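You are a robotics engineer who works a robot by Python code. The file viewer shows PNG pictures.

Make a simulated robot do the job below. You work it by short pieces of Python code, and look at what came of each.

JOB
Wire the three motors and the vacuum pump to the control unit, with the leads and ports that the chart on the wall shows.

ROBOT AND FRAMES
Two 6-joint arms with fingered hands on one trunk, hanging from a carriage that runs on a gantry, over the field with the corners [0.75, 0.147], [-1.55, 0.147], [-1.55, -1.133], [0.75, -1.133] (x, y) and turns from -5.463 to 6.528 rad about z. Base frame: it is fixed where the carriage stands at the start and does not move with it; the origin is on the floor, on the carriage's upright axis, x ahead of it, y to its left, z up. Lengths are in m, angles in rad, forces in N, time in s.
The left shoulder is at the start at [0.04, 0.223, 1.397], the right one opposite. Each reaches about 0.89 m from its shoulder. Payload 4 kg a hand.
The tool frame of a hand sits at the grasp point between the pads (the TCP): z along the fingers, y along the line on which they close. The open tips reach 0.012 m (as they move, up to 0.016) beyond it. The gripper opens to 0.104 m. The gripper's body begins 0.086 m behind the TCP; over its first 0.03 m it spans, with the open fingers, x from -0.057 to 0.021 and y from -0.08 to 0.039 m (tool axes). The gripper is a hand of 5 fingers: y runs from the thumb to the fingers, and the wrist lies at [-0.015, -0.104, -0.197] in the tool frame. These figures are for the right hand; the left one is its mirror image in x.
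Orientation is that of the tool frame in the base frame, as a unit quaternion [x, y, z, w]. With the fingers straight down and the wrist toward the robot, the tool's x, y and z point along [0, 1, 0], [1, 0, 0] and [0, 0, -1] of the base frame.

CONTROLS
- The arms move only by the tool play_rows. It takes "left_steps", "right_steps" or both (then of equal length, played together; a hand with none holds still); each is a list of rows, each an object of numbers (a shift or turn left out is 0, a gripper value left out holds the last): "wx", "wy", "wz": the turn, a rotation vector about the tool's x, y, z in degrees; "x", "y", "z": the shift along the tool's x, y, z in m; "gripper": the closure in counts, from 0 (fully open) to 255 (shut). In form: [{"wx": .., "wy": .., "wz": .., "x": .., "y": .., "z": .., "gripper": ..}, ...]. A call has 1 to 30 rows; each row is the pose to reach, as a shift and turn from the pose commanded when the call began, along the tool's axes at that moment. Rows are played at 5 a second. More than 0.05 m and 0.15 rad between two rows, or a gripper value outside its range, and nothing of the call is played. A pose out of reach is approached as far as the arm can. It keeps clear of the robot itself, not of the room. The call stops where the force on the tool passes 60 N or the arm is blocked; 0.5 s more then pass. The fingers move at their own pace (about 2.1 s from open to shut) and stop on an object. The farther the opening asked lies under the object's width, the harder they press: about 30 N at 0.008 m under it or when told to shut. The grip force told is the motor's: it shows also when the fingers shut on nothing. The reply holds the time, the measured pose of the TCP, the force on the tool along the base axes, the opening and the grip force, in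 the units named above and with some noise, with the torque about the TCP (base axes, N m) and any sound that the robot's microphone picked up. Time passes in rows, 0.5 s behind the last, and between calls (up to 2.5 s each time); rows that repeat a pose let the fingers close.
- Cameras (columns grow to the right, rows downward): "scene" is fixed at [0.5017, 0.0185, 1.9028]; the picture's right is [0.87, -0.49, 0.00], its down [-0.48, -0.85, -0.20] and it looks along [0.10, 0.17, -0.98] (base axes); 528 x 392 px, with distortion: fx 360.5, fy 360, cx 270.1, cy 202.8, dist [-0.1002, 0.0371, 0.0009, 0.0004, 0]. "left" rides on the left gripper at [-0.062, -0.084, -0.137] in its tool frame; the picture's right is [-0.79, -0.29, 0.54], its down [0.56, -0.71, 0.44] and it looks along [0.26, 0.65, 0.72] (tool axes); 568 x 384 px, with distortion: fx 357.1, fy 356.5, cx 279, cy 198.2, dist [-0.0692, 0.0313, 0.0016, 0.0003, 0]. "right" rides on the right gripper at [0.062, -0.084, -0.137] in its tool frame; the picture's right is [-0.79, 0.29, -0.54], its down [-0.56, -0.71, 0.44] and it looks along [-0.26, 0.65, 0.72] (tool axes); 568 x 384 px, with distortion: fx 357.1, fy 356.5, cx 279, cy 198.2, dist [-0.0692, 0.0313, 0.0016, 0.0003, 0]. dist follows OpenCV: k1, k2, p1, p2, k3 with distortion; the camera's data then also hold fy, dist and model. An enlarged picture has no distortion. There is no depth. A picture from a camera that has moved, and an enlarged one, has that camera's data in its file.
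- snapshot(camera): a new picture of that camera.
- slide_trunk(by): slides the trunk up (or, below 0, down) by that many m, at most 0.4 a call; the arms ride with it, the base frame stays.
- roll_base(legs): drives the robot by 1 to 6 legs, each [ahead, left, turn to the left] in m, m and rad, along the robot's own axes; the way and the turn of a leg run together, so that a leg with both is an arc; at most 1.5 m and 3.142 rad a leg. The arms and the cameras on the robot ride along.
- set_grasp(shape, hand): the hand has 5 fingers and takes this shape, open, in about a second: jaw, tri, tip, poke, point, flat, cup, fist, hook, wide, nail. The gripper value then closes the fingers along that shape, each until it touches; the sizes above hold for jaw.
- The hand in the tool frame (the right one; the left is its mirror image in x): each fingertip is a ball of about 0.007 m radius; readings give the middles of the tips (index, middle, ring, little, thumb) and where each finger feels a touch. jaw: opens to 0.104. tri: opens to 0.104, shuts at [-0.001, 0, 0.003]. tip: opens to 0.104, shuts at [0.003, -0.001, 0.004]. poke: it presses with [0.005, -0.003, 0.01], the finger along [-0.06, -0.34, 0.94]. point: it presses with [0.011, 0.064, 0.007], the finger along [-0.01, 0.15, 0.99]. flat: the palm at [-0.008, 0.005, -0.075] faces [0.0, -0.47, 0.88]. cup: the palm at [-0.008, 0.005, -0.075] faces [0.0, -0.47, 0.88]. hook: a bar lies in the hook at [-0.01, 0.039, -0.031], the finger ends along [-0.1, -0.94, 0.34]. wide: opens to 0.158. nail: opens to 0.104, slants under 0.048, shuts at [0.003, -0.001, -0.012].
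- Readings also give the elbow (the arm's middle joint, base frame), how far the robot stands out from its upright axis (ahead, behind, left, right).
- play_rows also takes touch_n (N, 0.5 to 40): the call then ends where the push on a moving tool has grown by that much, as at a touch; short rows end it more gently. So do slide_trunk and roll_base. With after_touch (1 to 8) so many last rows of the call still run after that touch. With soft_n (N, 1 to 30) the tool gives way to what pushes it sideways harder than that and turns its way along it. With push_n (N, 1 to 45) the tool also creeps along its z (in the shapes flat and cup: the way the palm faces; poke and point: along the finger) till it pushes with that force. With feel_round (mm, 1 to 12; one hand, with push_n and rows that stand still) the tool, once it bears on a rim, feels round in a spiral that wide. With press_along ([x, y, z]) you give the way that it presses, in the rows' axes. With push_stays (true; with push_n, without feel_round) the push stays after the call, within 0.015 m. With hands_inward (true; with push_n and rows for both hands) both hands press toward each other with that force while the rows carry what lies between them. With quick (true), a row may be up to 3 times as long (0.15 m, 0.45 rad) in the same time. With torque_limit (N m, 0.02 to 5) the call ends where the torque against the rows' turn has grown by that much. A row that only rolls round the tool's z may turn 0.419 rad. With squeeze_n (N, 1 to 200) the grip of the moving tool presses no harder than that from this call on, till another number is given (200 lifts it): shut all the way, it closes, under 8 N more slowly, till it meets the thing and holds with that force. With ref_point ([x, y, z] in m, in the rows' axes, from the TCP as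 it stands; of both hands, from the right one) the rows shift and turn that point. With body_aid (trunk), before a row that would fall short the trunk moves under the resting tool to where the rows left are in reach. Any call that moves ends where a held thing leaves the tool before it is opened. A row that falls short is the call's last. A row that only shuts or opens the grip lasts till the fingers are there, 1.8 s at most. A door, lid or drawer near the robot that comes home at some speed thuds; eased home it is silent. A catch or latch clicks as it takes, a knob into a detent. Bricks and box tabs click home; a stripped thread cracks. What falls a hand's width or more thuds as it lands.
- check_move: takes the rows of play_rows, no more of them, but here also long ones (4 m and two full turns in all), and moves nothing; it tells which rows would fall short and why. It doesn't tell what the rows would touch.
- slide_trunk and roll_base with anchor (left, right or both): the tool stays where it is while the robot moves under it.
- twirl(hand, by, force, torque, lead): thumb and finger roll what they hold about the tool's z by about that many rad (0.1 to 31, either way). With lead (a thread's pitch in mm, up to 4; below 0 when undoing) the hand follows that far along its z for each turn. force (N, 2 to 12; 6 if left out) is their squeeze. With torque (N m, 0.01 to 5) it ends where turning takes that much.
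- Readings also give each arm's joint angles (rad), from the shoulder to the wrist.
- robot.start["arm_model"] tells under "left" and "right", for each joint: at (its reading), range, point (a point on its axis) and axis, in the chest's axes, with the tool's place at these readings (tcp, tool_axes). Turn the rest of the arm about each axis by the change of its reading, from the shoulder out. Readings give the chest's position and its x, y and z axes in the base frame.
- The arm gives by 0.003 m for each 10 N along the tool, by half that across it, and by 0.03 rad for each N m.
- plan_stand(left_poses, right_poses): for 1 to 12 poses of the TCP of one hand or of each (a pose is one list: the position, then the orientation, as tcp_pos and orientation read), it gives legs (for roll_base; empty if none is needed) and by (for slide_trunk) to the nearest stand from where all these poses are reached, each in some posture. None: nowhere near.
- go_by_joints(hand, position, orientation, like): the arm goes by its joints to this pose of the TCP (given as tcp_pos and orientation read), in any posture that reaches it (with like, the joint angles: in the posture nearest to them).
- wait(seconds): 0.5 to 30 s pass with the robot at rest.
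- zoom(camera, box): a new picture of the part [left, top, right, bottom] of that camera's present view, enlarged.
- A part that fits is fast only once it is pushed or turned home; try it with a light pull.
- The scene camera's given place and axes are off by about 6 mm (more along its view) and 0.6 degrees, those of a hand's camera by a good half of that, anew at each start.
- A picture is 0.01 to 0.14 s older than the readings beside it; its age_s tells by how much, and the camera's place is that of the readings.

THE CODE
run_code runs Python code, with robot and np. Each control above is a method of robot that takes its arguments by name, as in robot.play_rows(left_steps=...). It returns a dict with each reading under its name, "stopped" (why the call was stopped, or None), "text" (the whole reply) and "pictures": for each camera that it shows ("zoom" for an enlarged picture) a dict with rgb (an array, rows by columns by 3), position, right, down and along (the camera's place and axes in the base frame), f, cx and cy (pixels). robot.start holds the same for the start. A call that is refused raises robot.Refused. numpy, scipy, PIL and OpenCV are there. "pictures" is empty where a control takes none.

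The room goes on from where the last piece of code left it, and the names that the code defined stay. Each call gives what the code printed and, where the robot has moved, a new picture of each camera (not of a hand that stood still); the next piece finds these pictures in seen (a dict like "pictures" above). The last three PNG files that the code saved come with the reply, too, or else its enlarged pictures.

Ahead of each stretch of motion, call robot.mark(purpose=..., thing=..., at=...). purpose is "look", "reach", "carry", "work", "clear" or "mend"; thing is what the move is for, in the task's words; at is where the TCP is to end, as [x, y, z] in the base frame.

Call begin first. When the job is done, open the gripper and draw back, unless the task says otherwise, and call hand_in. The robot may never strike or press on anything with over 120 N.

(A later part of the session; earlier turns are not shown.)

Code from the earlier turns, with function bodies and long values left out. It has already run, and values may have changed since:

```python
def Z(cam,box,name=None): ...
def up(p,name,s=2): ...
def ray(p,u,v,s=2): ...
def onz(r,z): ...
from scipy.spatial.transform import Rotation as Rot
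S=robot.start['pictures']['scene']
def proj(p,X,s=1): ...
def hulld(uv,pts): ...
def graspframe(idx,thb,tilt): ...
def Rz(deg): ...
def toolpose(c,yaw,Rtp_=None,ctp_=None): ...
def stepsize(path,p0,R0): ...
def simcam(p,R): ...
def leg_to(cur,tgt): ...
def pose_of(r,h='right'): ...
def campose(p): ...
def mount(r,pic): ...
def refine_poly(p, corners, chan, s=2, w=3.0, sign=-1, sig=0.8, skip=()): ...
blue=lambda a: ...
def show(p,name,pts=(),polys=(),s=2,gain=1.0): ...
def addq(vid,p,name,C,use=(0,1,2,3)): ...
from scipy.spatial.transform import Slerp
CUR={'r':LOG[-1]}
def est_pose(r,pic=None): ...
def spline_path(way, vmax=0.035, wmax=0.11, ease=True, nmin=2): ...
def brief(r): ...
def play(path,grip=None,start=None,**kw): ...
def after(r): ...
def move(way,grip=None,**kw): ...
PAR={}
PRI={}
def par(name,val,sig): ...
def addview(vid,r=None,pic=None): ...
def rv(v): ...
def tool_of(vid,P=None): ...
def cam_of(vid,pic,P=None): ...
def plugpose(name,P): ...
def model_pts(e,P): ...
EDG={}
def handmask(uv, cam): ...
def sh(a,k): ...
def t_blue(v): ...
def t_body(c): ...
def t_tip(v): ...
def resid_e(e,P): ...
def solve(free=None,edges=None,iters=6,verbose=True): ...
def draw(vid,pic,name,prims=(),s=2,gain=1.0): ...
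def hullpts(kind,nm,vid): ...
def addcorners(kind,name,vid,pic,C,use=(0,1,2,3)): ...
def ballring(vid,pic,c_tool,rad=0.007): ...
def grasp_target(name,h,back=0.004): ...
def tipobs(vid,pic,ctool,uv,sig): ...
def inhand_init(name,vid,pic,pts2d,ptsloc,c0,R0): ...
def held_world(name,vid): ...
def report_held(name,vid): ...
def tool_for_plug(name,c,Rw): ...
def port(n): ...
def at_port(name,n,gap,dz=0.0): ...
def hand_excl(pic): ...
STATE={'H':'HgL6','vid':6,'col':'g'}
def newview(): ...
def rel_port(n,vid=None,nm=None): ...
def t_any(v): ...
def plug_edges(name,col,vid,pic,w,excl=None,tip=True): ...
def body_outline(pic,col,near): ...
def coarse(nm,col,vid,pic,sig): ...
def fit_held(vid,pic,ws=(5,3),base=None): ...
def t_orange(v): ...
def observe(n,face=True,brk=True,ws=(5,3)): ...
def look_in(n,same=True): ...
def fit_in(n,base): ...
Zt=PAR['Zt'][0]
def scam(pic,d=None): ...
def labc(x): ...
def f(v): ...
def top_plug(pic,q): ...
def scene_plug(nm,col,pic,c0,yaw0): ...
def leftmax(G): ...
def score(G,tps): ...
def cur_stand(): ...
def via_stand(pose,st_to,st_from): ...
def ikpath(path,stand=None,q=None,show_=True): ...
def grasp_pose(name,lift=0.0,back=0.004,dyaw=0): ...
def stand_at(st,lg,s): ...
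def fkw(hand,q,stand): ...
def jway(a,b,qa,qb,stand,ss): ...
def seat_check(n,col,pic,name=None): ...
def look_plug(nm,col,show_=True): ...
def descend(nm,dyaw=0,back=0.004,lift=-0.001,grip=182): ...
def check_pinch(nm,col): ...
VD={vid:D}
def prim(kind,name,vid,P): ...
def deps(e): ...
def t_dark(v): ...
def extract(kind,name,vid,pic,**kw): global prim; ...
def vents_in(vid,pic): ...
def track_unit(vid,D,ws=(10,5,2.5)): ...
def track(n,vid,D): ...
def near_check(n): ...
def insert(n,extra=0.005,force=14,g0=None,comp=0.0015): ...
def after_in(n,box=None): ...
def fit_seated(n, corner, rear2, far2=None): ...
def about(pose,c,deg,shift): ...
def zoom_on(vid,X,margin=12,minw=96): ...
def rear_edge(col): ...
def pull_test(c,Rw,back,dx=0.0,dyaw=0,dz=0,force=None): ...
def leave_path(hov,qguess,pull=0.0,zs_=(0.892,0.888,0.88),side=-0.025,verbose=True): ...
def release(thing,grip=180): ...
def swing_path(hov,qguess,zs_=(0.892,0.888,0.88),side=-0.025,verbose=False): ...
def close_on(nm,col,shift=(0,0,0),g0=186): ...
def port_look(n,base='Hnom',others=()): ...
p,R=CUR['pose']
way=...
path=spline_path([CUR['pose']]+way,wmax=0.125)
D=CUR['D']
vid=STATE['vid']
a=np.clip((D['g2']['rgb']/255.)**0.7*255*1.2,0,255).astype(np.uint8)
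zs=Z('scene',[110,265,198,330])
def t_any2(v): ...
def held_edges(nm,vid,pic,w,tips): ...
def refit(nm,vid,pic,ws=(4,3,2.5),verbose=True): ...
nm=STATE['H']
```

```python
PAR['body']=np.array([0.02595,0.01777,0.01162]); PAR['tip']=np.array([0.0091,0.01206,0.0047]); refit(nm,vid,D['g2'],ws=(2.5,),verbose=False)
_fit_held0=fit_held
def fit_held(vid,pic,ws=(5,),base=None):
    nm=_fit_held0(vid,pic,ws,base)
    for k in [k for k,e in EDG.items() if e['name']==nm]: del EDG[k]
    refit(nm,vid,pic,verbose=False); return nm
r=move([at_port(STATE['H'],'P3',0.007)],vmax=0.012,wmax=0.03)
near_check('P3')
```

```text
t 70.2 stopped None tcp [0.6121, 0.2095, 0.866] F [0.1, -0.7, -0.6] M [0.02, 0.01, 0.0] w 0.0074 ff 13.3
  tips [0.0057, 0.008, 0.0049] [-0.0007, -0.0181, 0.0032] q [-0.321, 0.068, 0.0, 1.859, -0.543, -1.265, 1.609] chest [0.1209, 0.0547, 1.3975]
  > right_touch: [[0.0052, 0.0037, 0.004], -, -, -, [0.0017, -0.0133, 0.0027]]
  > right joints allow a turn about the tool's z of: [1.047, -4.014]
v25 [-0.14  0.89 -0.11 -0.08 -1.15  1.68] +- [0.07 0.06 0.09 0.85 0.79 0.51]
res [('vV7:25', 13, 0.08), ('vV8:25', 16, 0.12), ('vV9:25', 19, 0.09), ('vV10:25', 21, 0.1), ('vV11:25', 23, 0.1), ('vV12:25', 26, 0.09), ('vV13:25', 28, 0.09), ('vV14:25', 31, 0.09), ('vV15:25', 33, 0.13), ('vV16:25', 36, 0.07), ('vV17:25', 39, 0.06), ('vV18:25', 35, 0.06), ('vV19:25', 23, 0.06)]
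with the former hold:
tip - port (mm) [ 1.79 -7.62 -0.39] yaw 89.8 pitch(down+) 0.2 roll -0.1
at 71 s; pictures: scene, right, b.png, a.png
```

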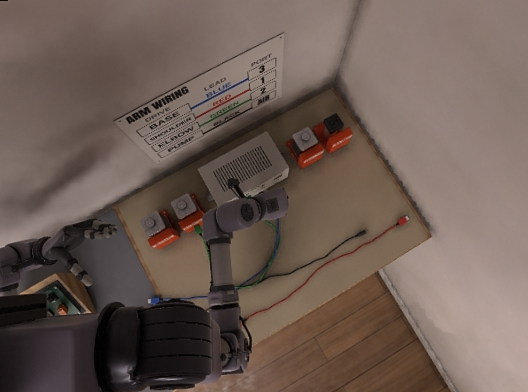

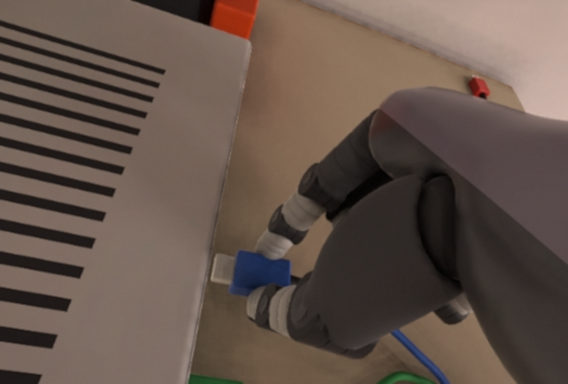

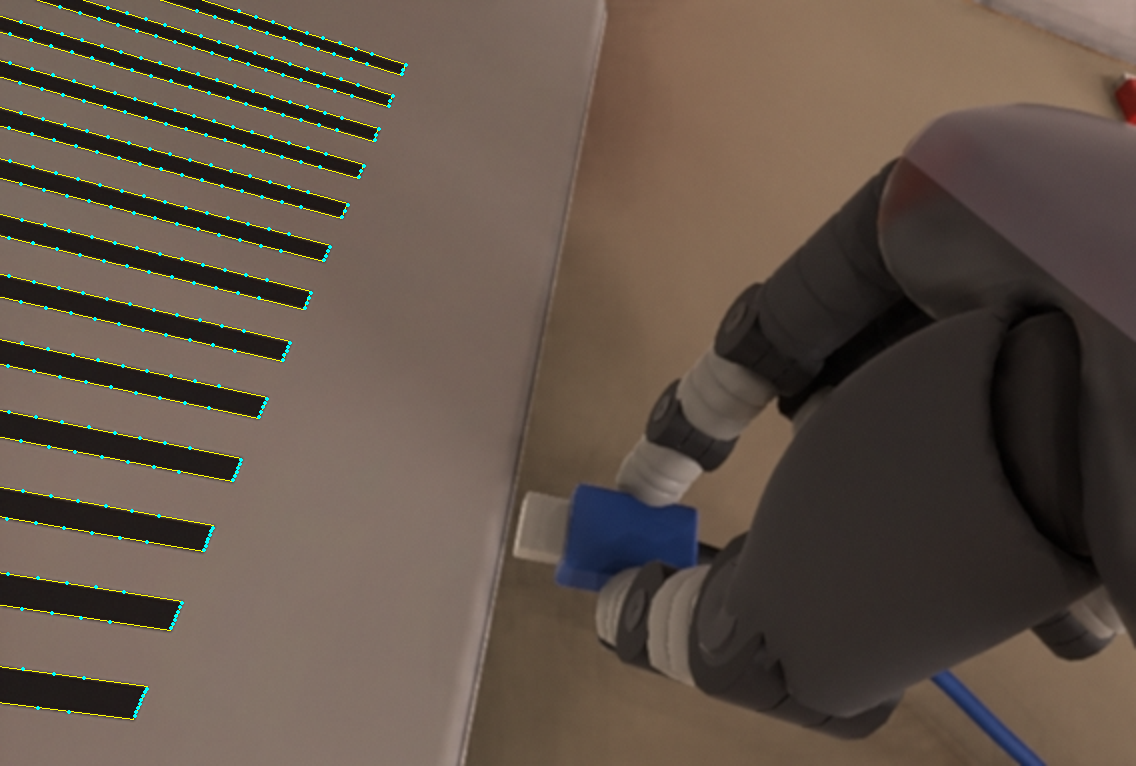

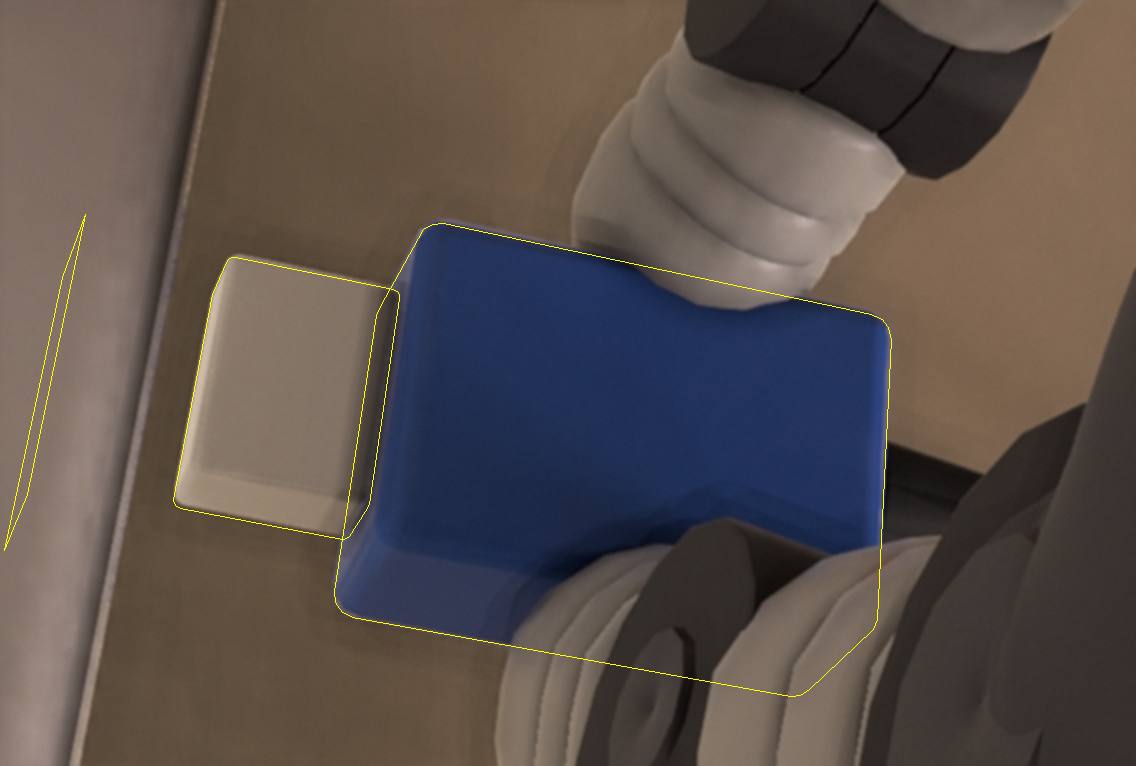

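```python
def tip_err(n):
    c,Rw=held_world(STATE['H'],STATE['vid']); return c+Rw[:,0]*STATE.get('reach',0.022)-port(n)
def insert(n,end=0.016,force=17,rot=-8,dx=-0.003,dz=0.0013):
    nm=STATE['H']; g=-tip_err(n)[1]
    ds=list(np.arange(-g+0.0015,0.003,0.0015))+list(np.linspace(0.004,end,9))
    path=[]
    for d in ds:
        k=np.clip((d-0.003)/0.009,0,1); pose=at_port(nm,n,-d); pin=port(n)+[0,-0.026+d,0]
        path.append(about(pose,pin,rot*k,[dx*k,0,dz*k]))
    return play(path,touch_n=force)
robot.mark(purpose="work",thing="blue lead's plug into port 3",at=at_port(STATE['H'],'P3',-0.009)[0].round(3).tolist())
r=play([at_port(STATE['H'],'P3',g_) for g_ in (0.004,0.0018)]); near_check('P3')
e=tip_err('P3')
if abs(e[0])<0.001 and abs(e[2])<0.001:
    r=insert('P3'); after_in('P3'); a,b=rear_edge('b'); c,Rw=fit_seated('P3',a,b)
```

```text
t 71.3 stopped None tcp [0.6105, 0.2163, 0.8662] F [-0.5, -0.4, 0.3] M [-0.02, 0.01, -0.02] w 0.0074 ff 13.5
  tips [0.0057, 0.008, 0.0049] [-0.0007, -0.0181, 0.0032] q [-0.309, 0.061, 0.0, 1.854, -0.541, -1.265, 1.602] chest [0.121, 0.0547, 1.3975]
  > right_touch: [[0.0049, 0.0044, 0.0041], -, -, -, [0.0004, -0.0123, 0.0035]]
  > right joints allow a turn about the tool's z of: [1.047, -4.014]
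v26 [-0.29 -0.26 -0.21 -0.31 -0.64  0.34] +- [0.07 0.06 0.09 0.82 0.77 0.52]
res [('vV7:26', 19, 0.09), ('vV8:26', 21, 0.1), ('vV9:26', 23, 0.1), ('vV10:26', 26, 0.09), ('vV11:26', 28, 0.09), ('vV12:26', 31, 0.08), ('vV13:26', 33, 0.08), ('vV14:26', 36, 0.08), ('vV15:26', 38, 0.07), ('vV16:26', 41, 0.07), ('vV17:26', 44, 0.07), ('vV18:26', 35, 0.06), ('vV19:26', 23, 0.06)]
with the former hold:
tip - port (mm) [ 0.79 -1.41 -0.2 ] yaw 89.8 pitch(down+) -0.2 roll 0.3
t 74.5 stopped None tcp [0.6085, 0.2265, 0.8688] F [3.8, -13.6, 1.2] M [-0.06, -0.08, -0.06] w 0.0066 ff 30.0
  tips [0.0064, 0.0115, 0.0047] [-0.0049, -0.0113, 0.0007] q [-0.239, -0.009, 0.0, 1.799, -0.641, -1.344, 1.686] chest [0.1214, 0.054, 1.3972]
  > right_touch: [[0.0043, 0.0093, 0.0047], -, -, -, [-0.0033, -0.0062, 0.0018]]
  > right joints allow a turn about the tool's z of: [1.047, -4.014]
v27 [-0.81 -0.26 -0.7  -0.11 -0.5   0.55] +- [0.07 0.05 0.08 0.81 0.76 0.54]
res [('vV7:27', 30, 0.1), ('vV8:27', 32, 0.1), ('vV9:27', 33, 0.1), ('vV10:27', 34, 0.1), ('vV11:27', 36, 0.1), ('vV12:27', 37, 0.1), ('vV13:27', 39, 0.1), ('vV14:27', 41, 0.1), ('vV15:27', 42, 0.1), ('vV16:27', 45, 0.1), ('vV17:27', 47, 0.1), ('vV18:27', 49, 0.1), ('vV19:27', 40, 0.1)]
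tip - port (mm) [1.34 9.02 1.59] yaw 82.3 pitch(down+) 0.4 roll -0.5
depth 2.9 mm yaw 6.0 pitch 2.8 [-0.5  0.3  0.3  0.9] centre-port [  2.151  -18.94     0.9986]
at 74 s; pictures: scene, right, a.png, b.png
```

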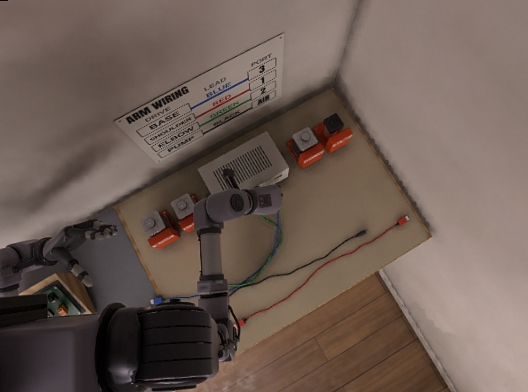

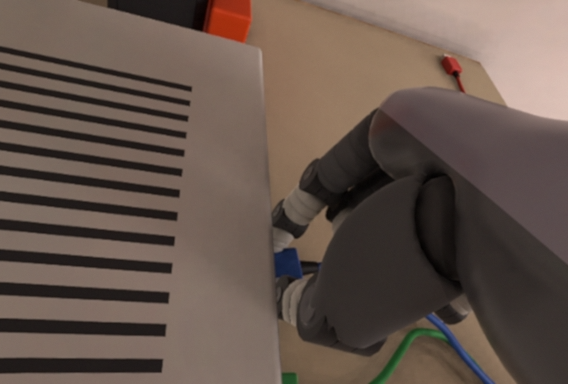

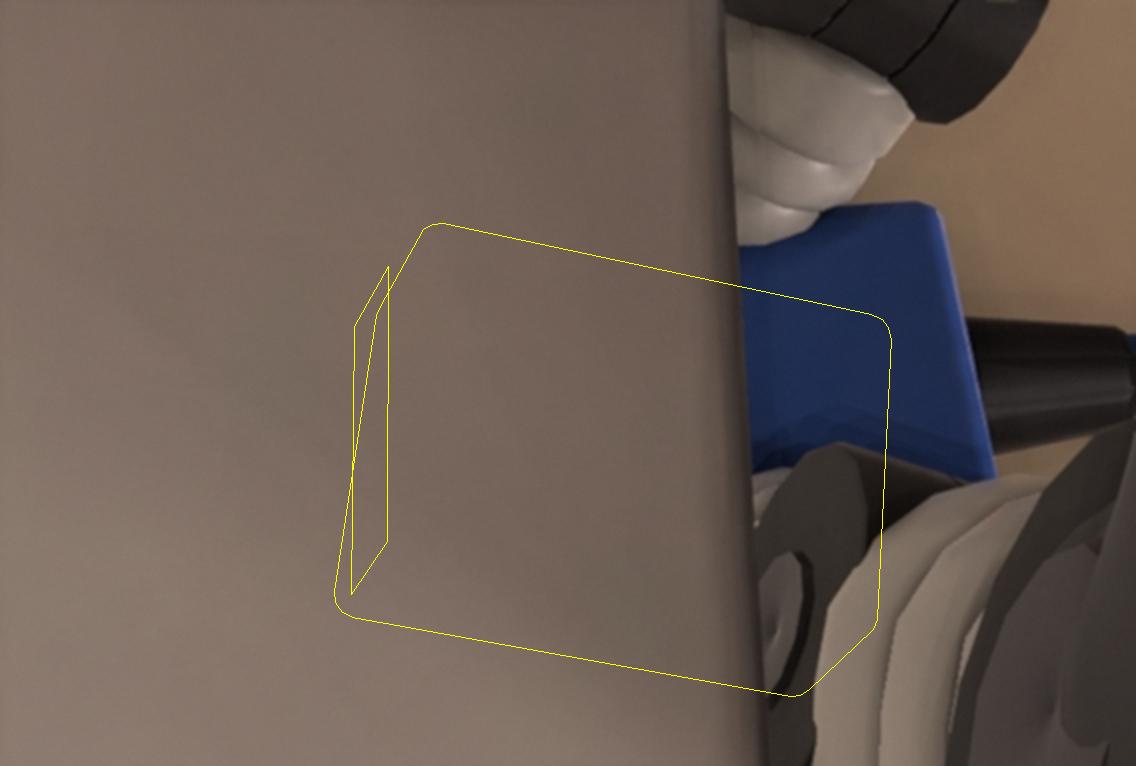

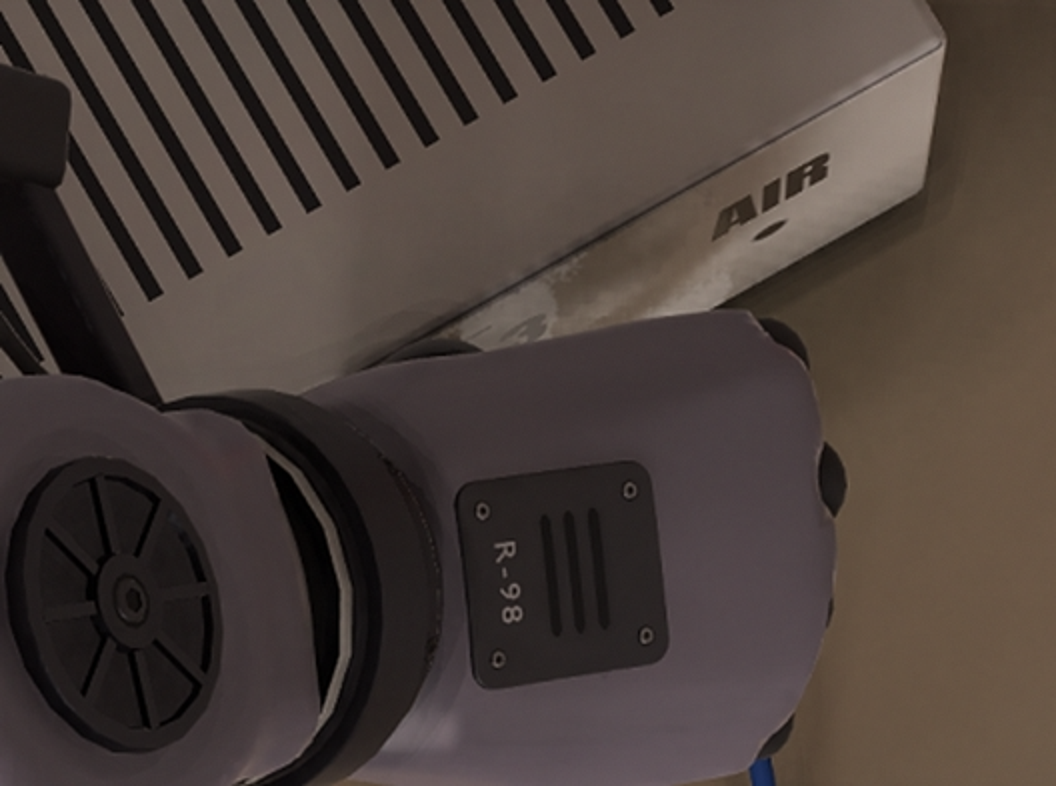

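```python
pin=c+Rw@[-0.0045,0,0]
seq=[(-0.0015,-0.001),(-0.003,-0.002),(-0.004,-0.002),(-0.0045,-0.001),(-0.0045,0),(-0.0045,0.001),(-0.0045,0.002),(-0.0045,0.003),(-0.0045,0.004)]
path=[about(CUR['pose'],pin,-2*min(1,(k+1)/3),[x_,y_,-0.001*min(1,(k+1)/3)]) for k,(x_,y_) in enumerate(seq)]
r=play(path,touch_n=9); after_in('P3'); a,b=rear_edge('b'); c,Rw=fit_seated('P3',a,b)
```

```text
t 76.8 stopped None tcp [0.6045, 0.2327, 0.867] F [5.4, -7.6, 0.5] M [-0.02, -0.12, -0.15] w 0.0073 ff 29.7
  tips [0.007, 0.0128, 0.0048] [-0.0077, -0.0064, -0.0005] q [-0.218, -0.033, 0.0, 1.773, -0.672, -1.361, 1.721] chest [0.1217, 0.0542, 1.3971]
  > right_touch: [[0.0047, 0.0113, 0.005], -, -, -, [-0.0059, -0.0022, -0.0004]]
  > right joints allow a turn about the tool's z of: [1.047, -4.014]
v28 [-0.08  0.88 -0.39 -0.66 -0.48  0.36] +- [0.07 0.05 0.08 0.79 0.75 0.54]
res [('vV7:28', 37, 0.1), ('vV8:28', 38, 0.1), ('vV9:28', 39, 0.1), ('vV10:28', 40, 0.1), ('vV11:28', 42, 0.1), ('vV12:28', 42, 0.1), ('vV13:28', 44, 0.09), ('vV14:28', 46, 0.1), ('vV15:28', 47, 0.1), ('vV16:28', 49, 0.09), ('vV17:28', 51, 0.08), ('vV18:28', 51, 0.08), ('vV19:28', 36, 0.08)]
tip - port (mm) [-0.6  16.05  0.19] yaw 80.0 pitch(down+) 0.2 roll -0.5
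depth 6.0 mm yaw 4.6 pitch 3.7 [-0.7  0.4  0.5  1.2] centre-port [  1.5345 -15.8966   1.2374]
at 77 s; pictures: scene, right, a.png, b.png
```

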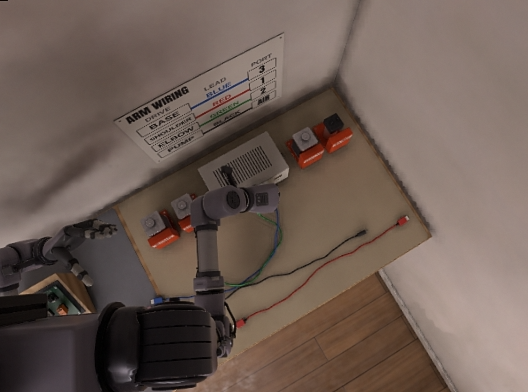

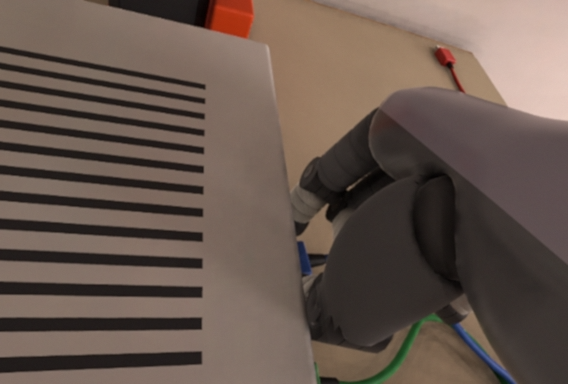

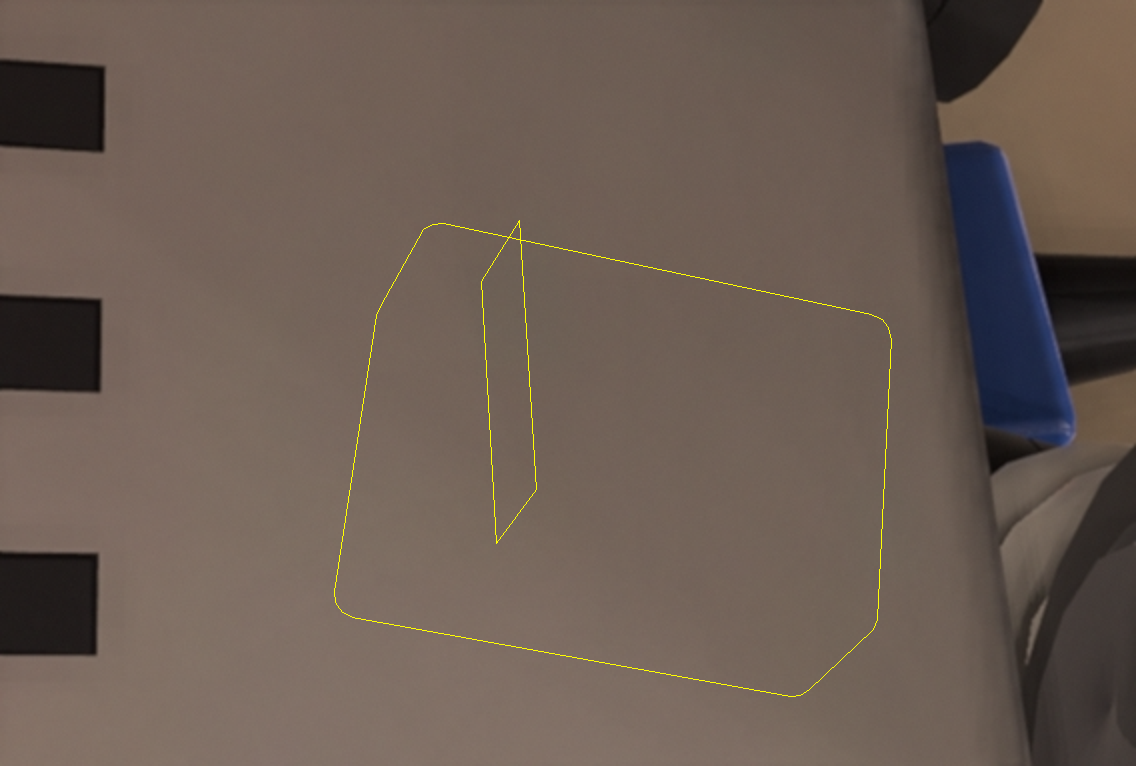

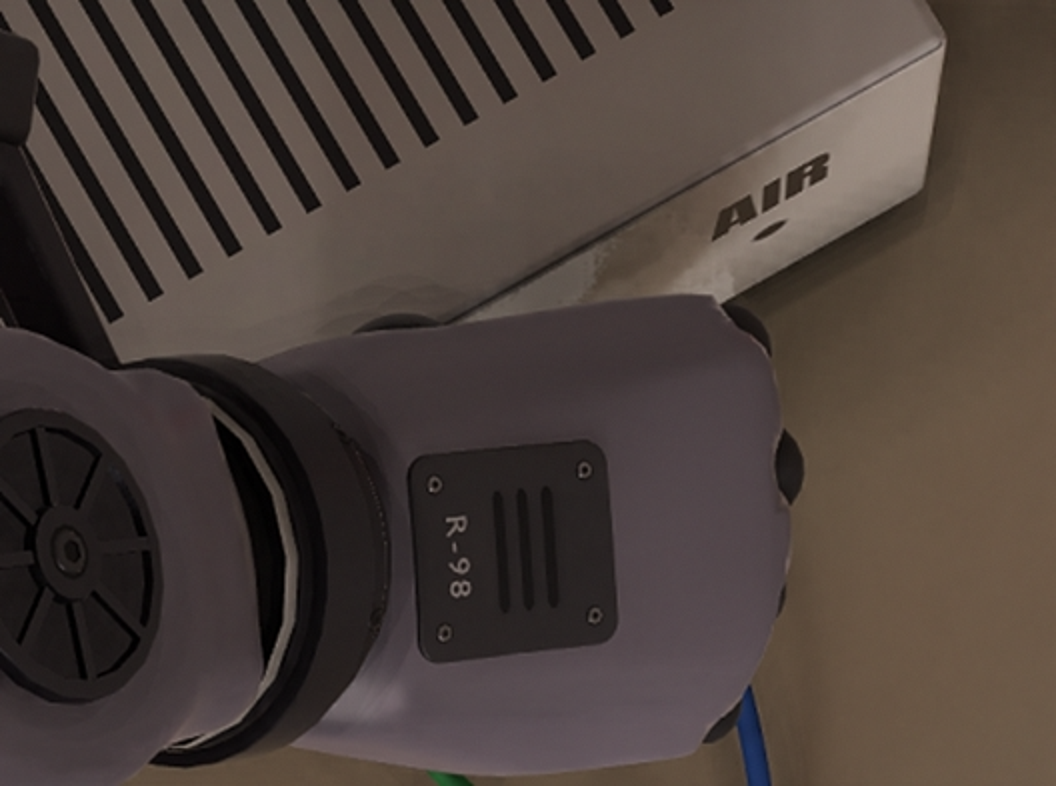

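```python
p,R=CUR['pose']; print([ (p+R@np.array(CUR['r']['right_fingertips'][i])-port('P3')).round(4) for i in(0,4)])
robot.mark(purpose="mend",thing="blue lead's plug, half in port 3",at=(p+[0.003,-0.007,0]).round(3).tolist())
t1=(p+[0.0015,-0.002,0],R); t2=(p+[0.003,-0.004,0],R)
r=play([t1,t2,t2],grip=[None,None,190])
after_in('P3')
p,R=CUR['pose']; print([ (p+R@np.array(CUR['r']['right_fingertips'][i])-port('P3')).round(4) for i in(0,4)])
a,b=rear_edge('b'); c,Rw=fit_seated('P3',a,b)
```

```text
[array([ 0.0121, -0.0116,  0.0032]), array([-0.0118, -0.0178,  0.0053])]
t 78.9 stopped None tcp [0.6043, 0.2307, 0.8666] F [0.2, -5.9, 1.2] M [0.1, 0.01, 0.13] w 0.0267 ff 0.1
  tips [0.0069, 0.0199, 0.0045] [-0.0012, -0.0214, 0.0034] q [-0.227, -0.023, 0.0, 1.784, -0.653, -1.356, 1.716] chest [0.1214, 0.0541, 1.397]
  > right_touch: [-, -, -, -, [0.0065, -0.0325, -0.0156]]
  > right joints allow a turn about the tool's z of: [1.047, -4.014]
v29 [ 0.22  0.46 -0.2   0.14 -0.04 -0.49] +- [0.07 0.05 0.08 0.79 0.75 0.54]
res [('vV7:29', 34, 0.09), ('vV8:29', 35, 0.1), ('vV9:29', 37, 0.1), ('vV10:29', 38, 0.1), ('vV11:29', 39, 0.1), ('vV12:29', 40, 0.1), ('vV13:29', 42, 0.1), ('vV14:29', 44, 0.1), ('vV15:29', 45, 0.1), ('vV16:29', 47, 0.1), ('vV17:29', 49, 0.1), ('vV18:29', 51, 0.1), ('vV19:29', 36, 0.09)]
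tip - port (mm) [-0.44 13.66  0.02] yaw 80.4 pitch(down+) -0.0 roll -0.1
[array([ 0.0189, -0.017 ,  0.0029]), array([-0.0221, -0.0075,  0.0032])]
depth 6.2 mm yaw 3.2 pitch 2.8 [-0.5  0.3  0.3  0.9] centre-port [  1.0381 -15.7362   0.9246]
at 79 s; pictures: scene, right, a.png, b.png
```

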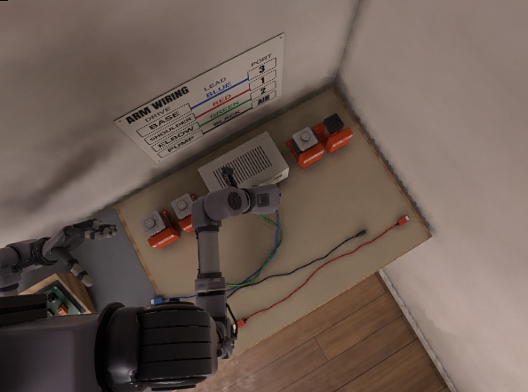

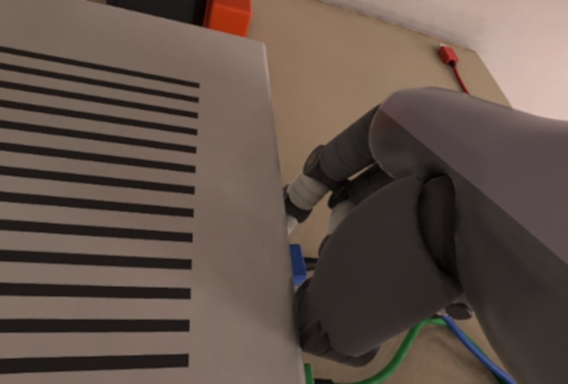

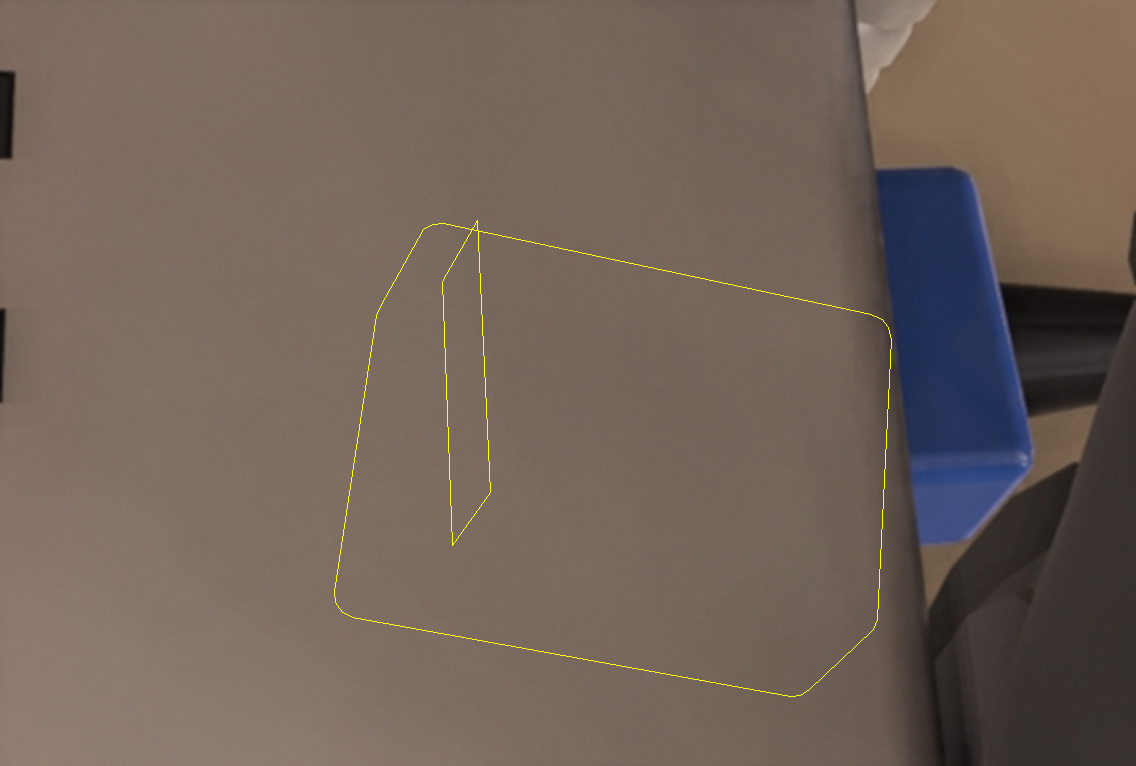

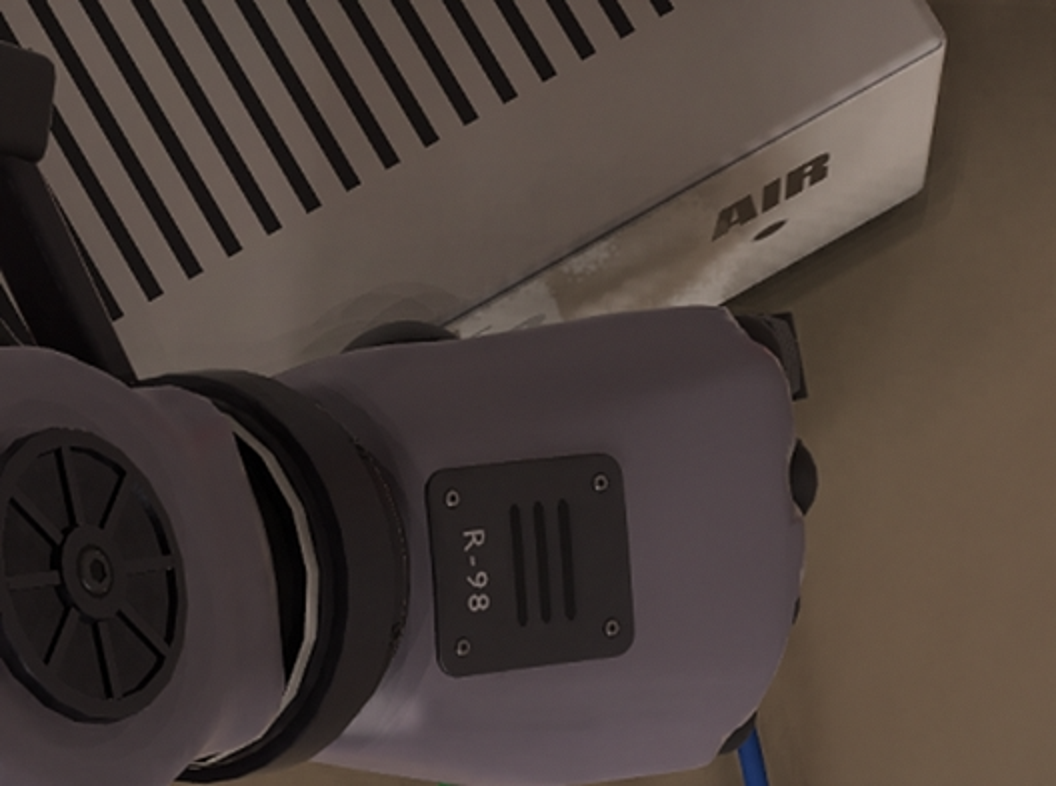

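```python
tg=toolpose(c+[0,-0.0055-0.0035,0.001],89)      # 3.5 mm more, as the arm is pressed back by that much now
p,R=CUR['pose']; Rh_=Slerp([0,1],Rot.from_matrix([R,tg[1]]))
path=[(p+(tg[0]-p)*s_,Rh_(s_).as_matrix()) for s_ in (0.4,0.75,1)]
r=play(path,193); after_in('P3')
p,R=CUR['pose']; print([ (p+R@np.array(CUR['r']['right_fingertips'][i])-port('P3')).round(4) for i in(0,4)])
a,b=rear_edge('b'); c,Rw=fit_seated('P3',a,b)
```

```text
t 79.9 stopped None tcp [0.6064, 0.2209, 0.8649] F [0.0, -0.4, 0.5] M [-0.01, -0.03, 0.02] w 0.0262 ff 0.0
  tips [0.0066, 0.0192, 0.0038] [0.0, -0.0213, 0.0033] q [-0.307, 0.031, 0.0, 1.838, -0.59, -1.236, 1.606] chest [0.1213, 0.0545, 1.397]
  > right joints allow a turn about the tool's z of: [1.222, -4.014]
v30 [ 0.08 -0.1  -0.54 -0.62  0.03  0.09] +- [0.07 0.06 0.08 0.79 0.72 0.5 ]
res [('vV6:30', 20, 0.09), ('vV7:30', 22, 0.1), ('vV8:30', 25, 0.1), ('vV9:30', 28, 0.1), ('vV10:30', 30, 0.1), ('vV11:30', 32, 0.09), ('vV12:30', 35, 0.09), ('vV13:30', 38, 0.09), ('vV14:30', 40, 0.09), ('vV15:30', 44, 0.09), ('vV16:30', 47, 0.09), ('vV17:30', 45, 0.09), ('vV18:30', 34, 0.09), ('vV19:30', 23, 0.09)]
tip - port (mm) [-3.02  3.21 -1.51] yaw 90.1 pitch(down+) -0.3 roll -1.1
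[array([ 0.0204, -0.024 ,  0.0022]), array([-0.0205, -0.0202,  0.0016])]
depth 6.0 mm yaw 5.4 pitch -0.5 [ 0.1 -0.  -0.  -0.2] centre-port [  1.7981 -15.8675  -0.1634]
at 80 s; pictures: scene, right, a.png, b.png
```

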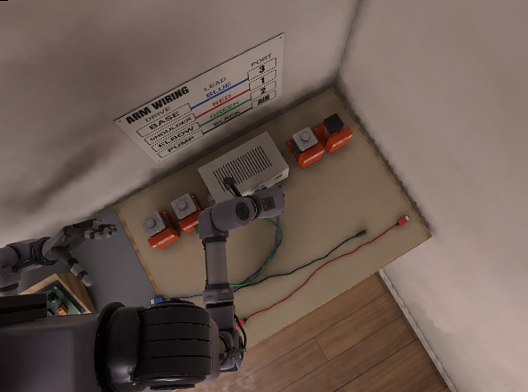

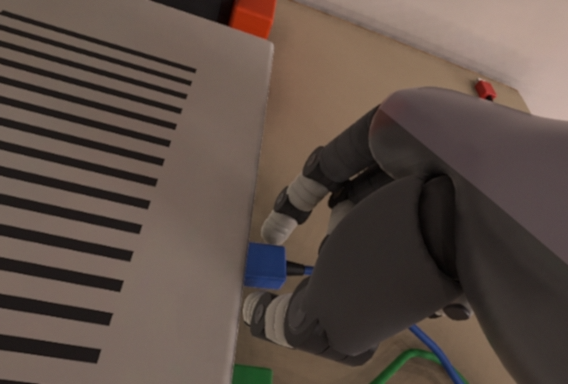

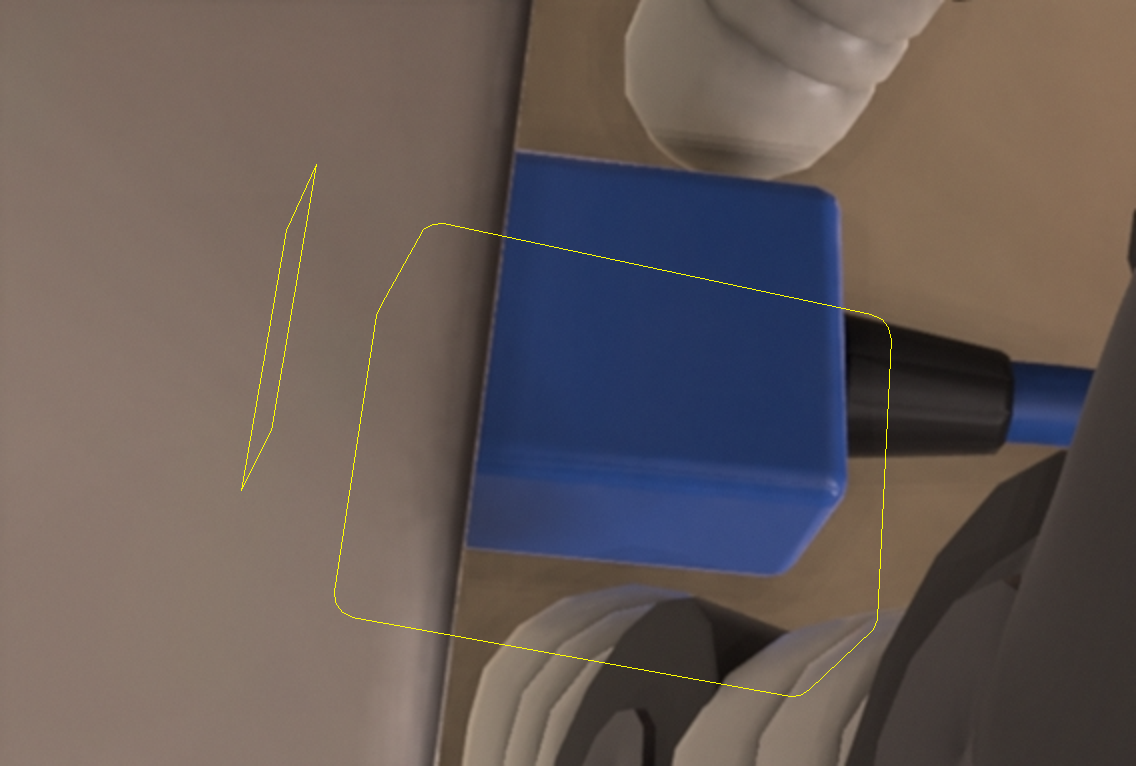

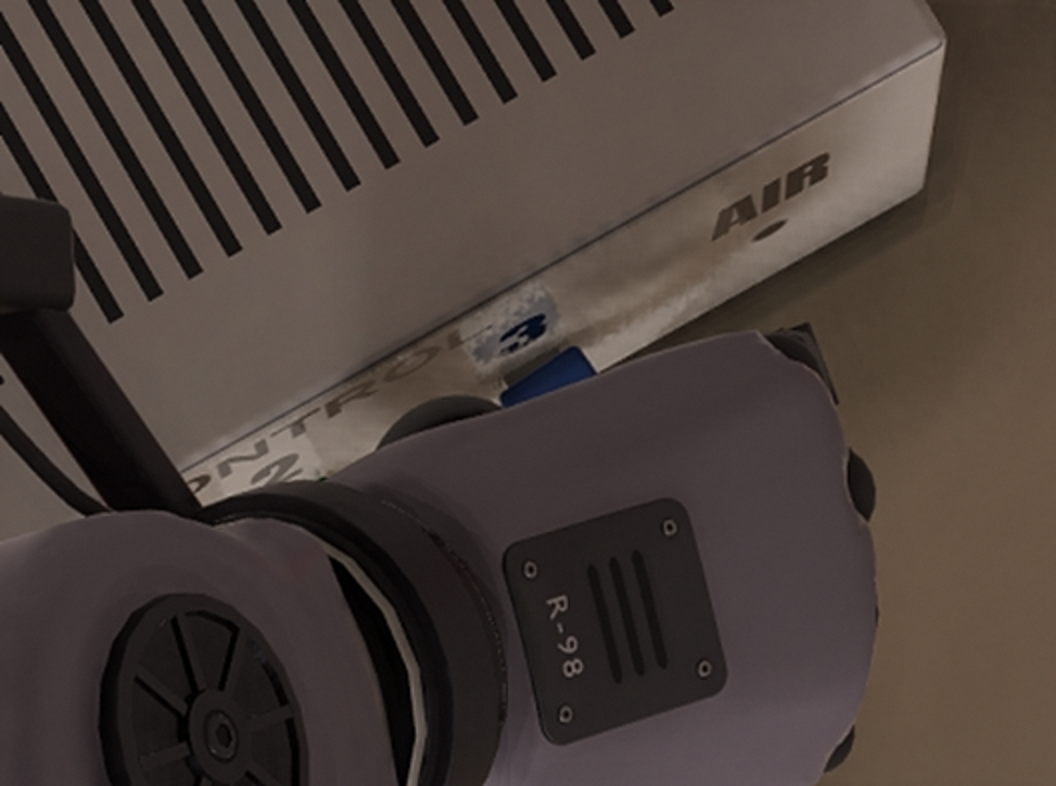

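```python
p,R=CUR['pose']; t1=(p+[0.0005,0.001,0],R)
r=play([t1,t1,t1],grip=[200,255,255],squeeze_n=20); after_in('P3')
p,R=CUR['pose']; print([ (p+R@np.array(CUR['r']['right_fingertips'][i])-port('P3')).round(4) for i in(0,4)])
a,b=rear_edge('b'); c,Rw=fit_seated('P3',a,b)
```

```text
t 81.5 stopped None tcp [0.6073, 0.2241, 0.8655] F [1.2, 2.1, 0.5] M [0.02, -0.01, -0.02] w 0.0173 ff 19.9
  tips [0.0071, 0.0121, 0.0028] [-0.0002, -0.0141, 0.0016] q [-0.302, 0.031, 0.0, 1.834, -0.59, -1.237, 1.607] chest [0.1204, 0.055, 1.3969]
  > right_mean force: [0.7, 1.5, -0.02]
  > right_touch: [[0.0047, 0.0083, 0.0029], -, -, -, [0.0012, -0.0091, 0.0018]]
  > right joints allow a turn about the tool's z of: [1.222, -4.014]
v31 [ 0.45 -1.09 -0.57 -0.34  0.27  0.25] +- [0.07 0.06 0.08 0.79 0.72 0.51]
res [('vV6:31', 22, 0.11), ('vV7:31', 24, 0.1), ('vV8:31', 26, 0.1), ('vV9:31', 29, 0.1), ('vV10:31', 31, 0.1), ('vV11:31', 33, 0.1), ('vV12:31', 37, 0.1), ('vV13:31', 40, 0.1), ('vV14:31', 42, 0.1), ('vV15:31', 45, 0.1), ('vV16:31', 48, 0.1), ('vV17:31', 47, 0.1), ('vV18:31', 37, 0.1), ('vV19:31', 25, 0.1)]
tip - port (mm) [-2.21  5.34 -1.44] yaw 90.0 pitch(down+) -0.4 roll -1.1
[array([ 0.0143, -0.0199,  0.0035]), array([-0.0129, -0.0205,  0.0032])]
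depth 6.0 mm yaw 4.8 pitch -0.9 [ 0.1 -0.1 -0.1 -0.3] centre-port [  1.6012 -15.9205  -0.2841]
at 81 s; pictures: scene, right, a.png, b.png
```

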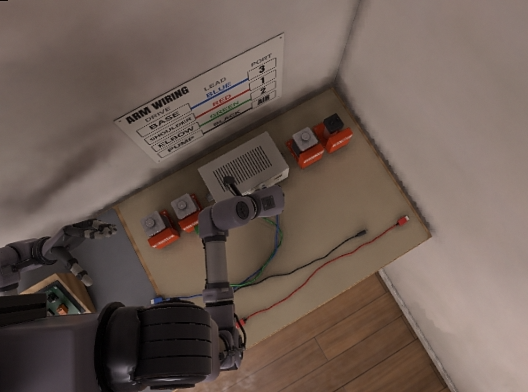

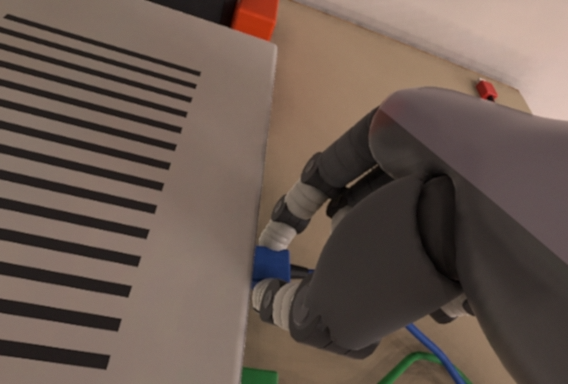

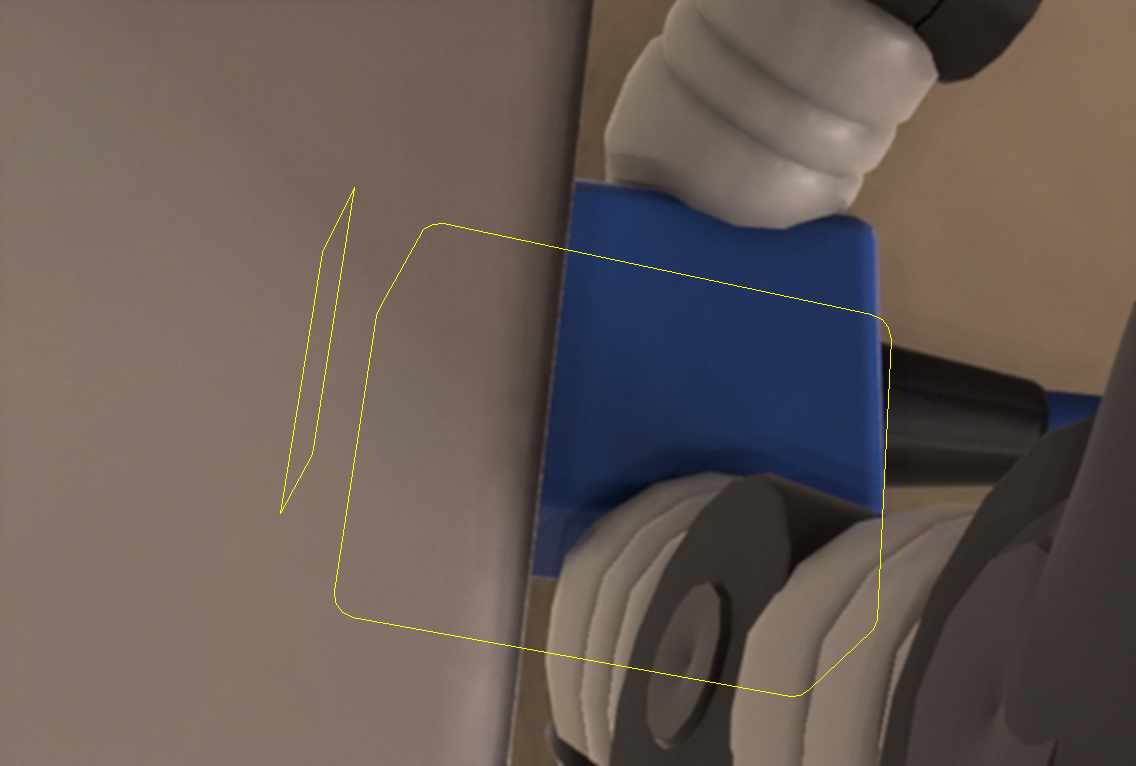

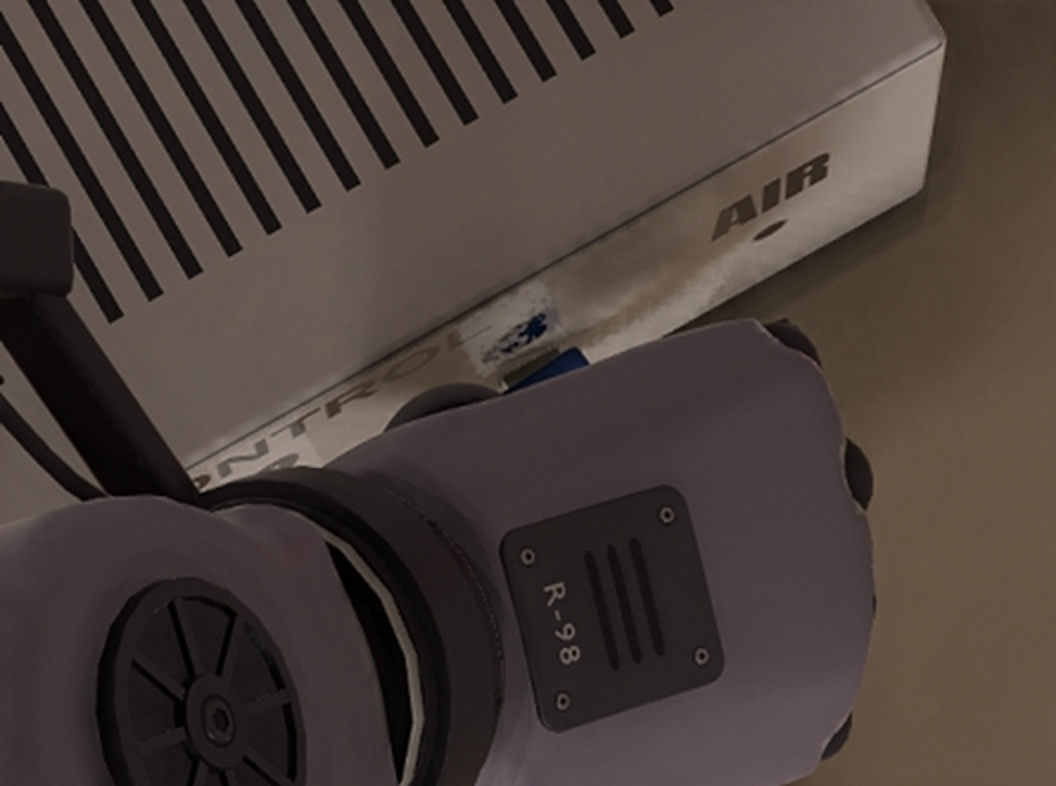

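```python
robot.mark(purpose="work",thing="blue lead's plug into port 3",at=(CUR['pose'][0]+[-0.001,0.004,0]).round(3).tolist())
pin=c+Rw@[-0.0045,0,0]
path=[about(CUR['pose'],pin,-5*min(1,k/4),[-0.0028*min(1,k/3),0.0013*k,0.0008*min(1,k/8)]) for k in range(1,11)]
r=play(path,touch_n=17); after_in('P3')
p,R=CUR['pose']; print([ (p+R@np.array(CUR['r']['right_fingertips'][i])-port('P3')).round(4) for i in(0,4)])
a,b=rear_edge('b'); c,Rw=fit_seated('P3',a,b)
```

```text
t 83.9 stopped None tcp [0.6054, 0.228, 0.8648] F [1.9, -11.8, 1.6] M [-0.01, -0.02, -0.1] w 0.0168 ff 20.3
  tips [0.0072, 0.0126, 0.0022] [-0.0022, -0.0128, 0.0015] q [-0.257, -0.007, 0.0, 1.799, -0.637, -1.299, 1.66] chest [0.1211, 0.055, 1.3973]
  > right_touch: [[0.0059, 0.0084, 0.0024], -, -, -, [0.0003, -0.0074, 0.0019]]
  > right joints allow a turn about the tool's z of: [1.047, -4.014]
  > heard: snap
v32 [ 0.08 -0.24 -0.29 -0.27 -0.16  0.16] +- [0.07 0.06 0.08 0.78 0.71 0.54]
res [('vV6:32', 26, 0.1), ('vV7:32', 30, 0.1), ('vV8:32', 31, 0.11), ('vV9:32', 33, 0.11), ('vV10:32', 35, 0.09), ('vV11:32', 37, 0.09), ('vV12:32', 39, 0.09), ('vV13:32', 41, 0.09), ('vV14:32', 43, 0.09), ('vV15:32', 45, 0.09), ('vV16:32', 48, 0.09), ('vV17:32', 50, 0.09), ('vV18:32', 53, 0.09), ('vV19:32', 45, 0.09)]
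tip - port (mm) [-2.46 10.45 -1.81] yaw 85.1 pitch(down+) 0.0 roll -0.7
[array([ 0.0123, -0.0163,  0.0038]), array([-0.0147, -0.0166,  0.0026])]
depth 8.6 mm yaw 1.0 pitch -1.8 [ 0.3 -0.1 -0.2 -0.6] centre-port [  0.2972 -13.3649  -0.5516]
at 84 s; pictures: scene, right, a.png, b.png
```

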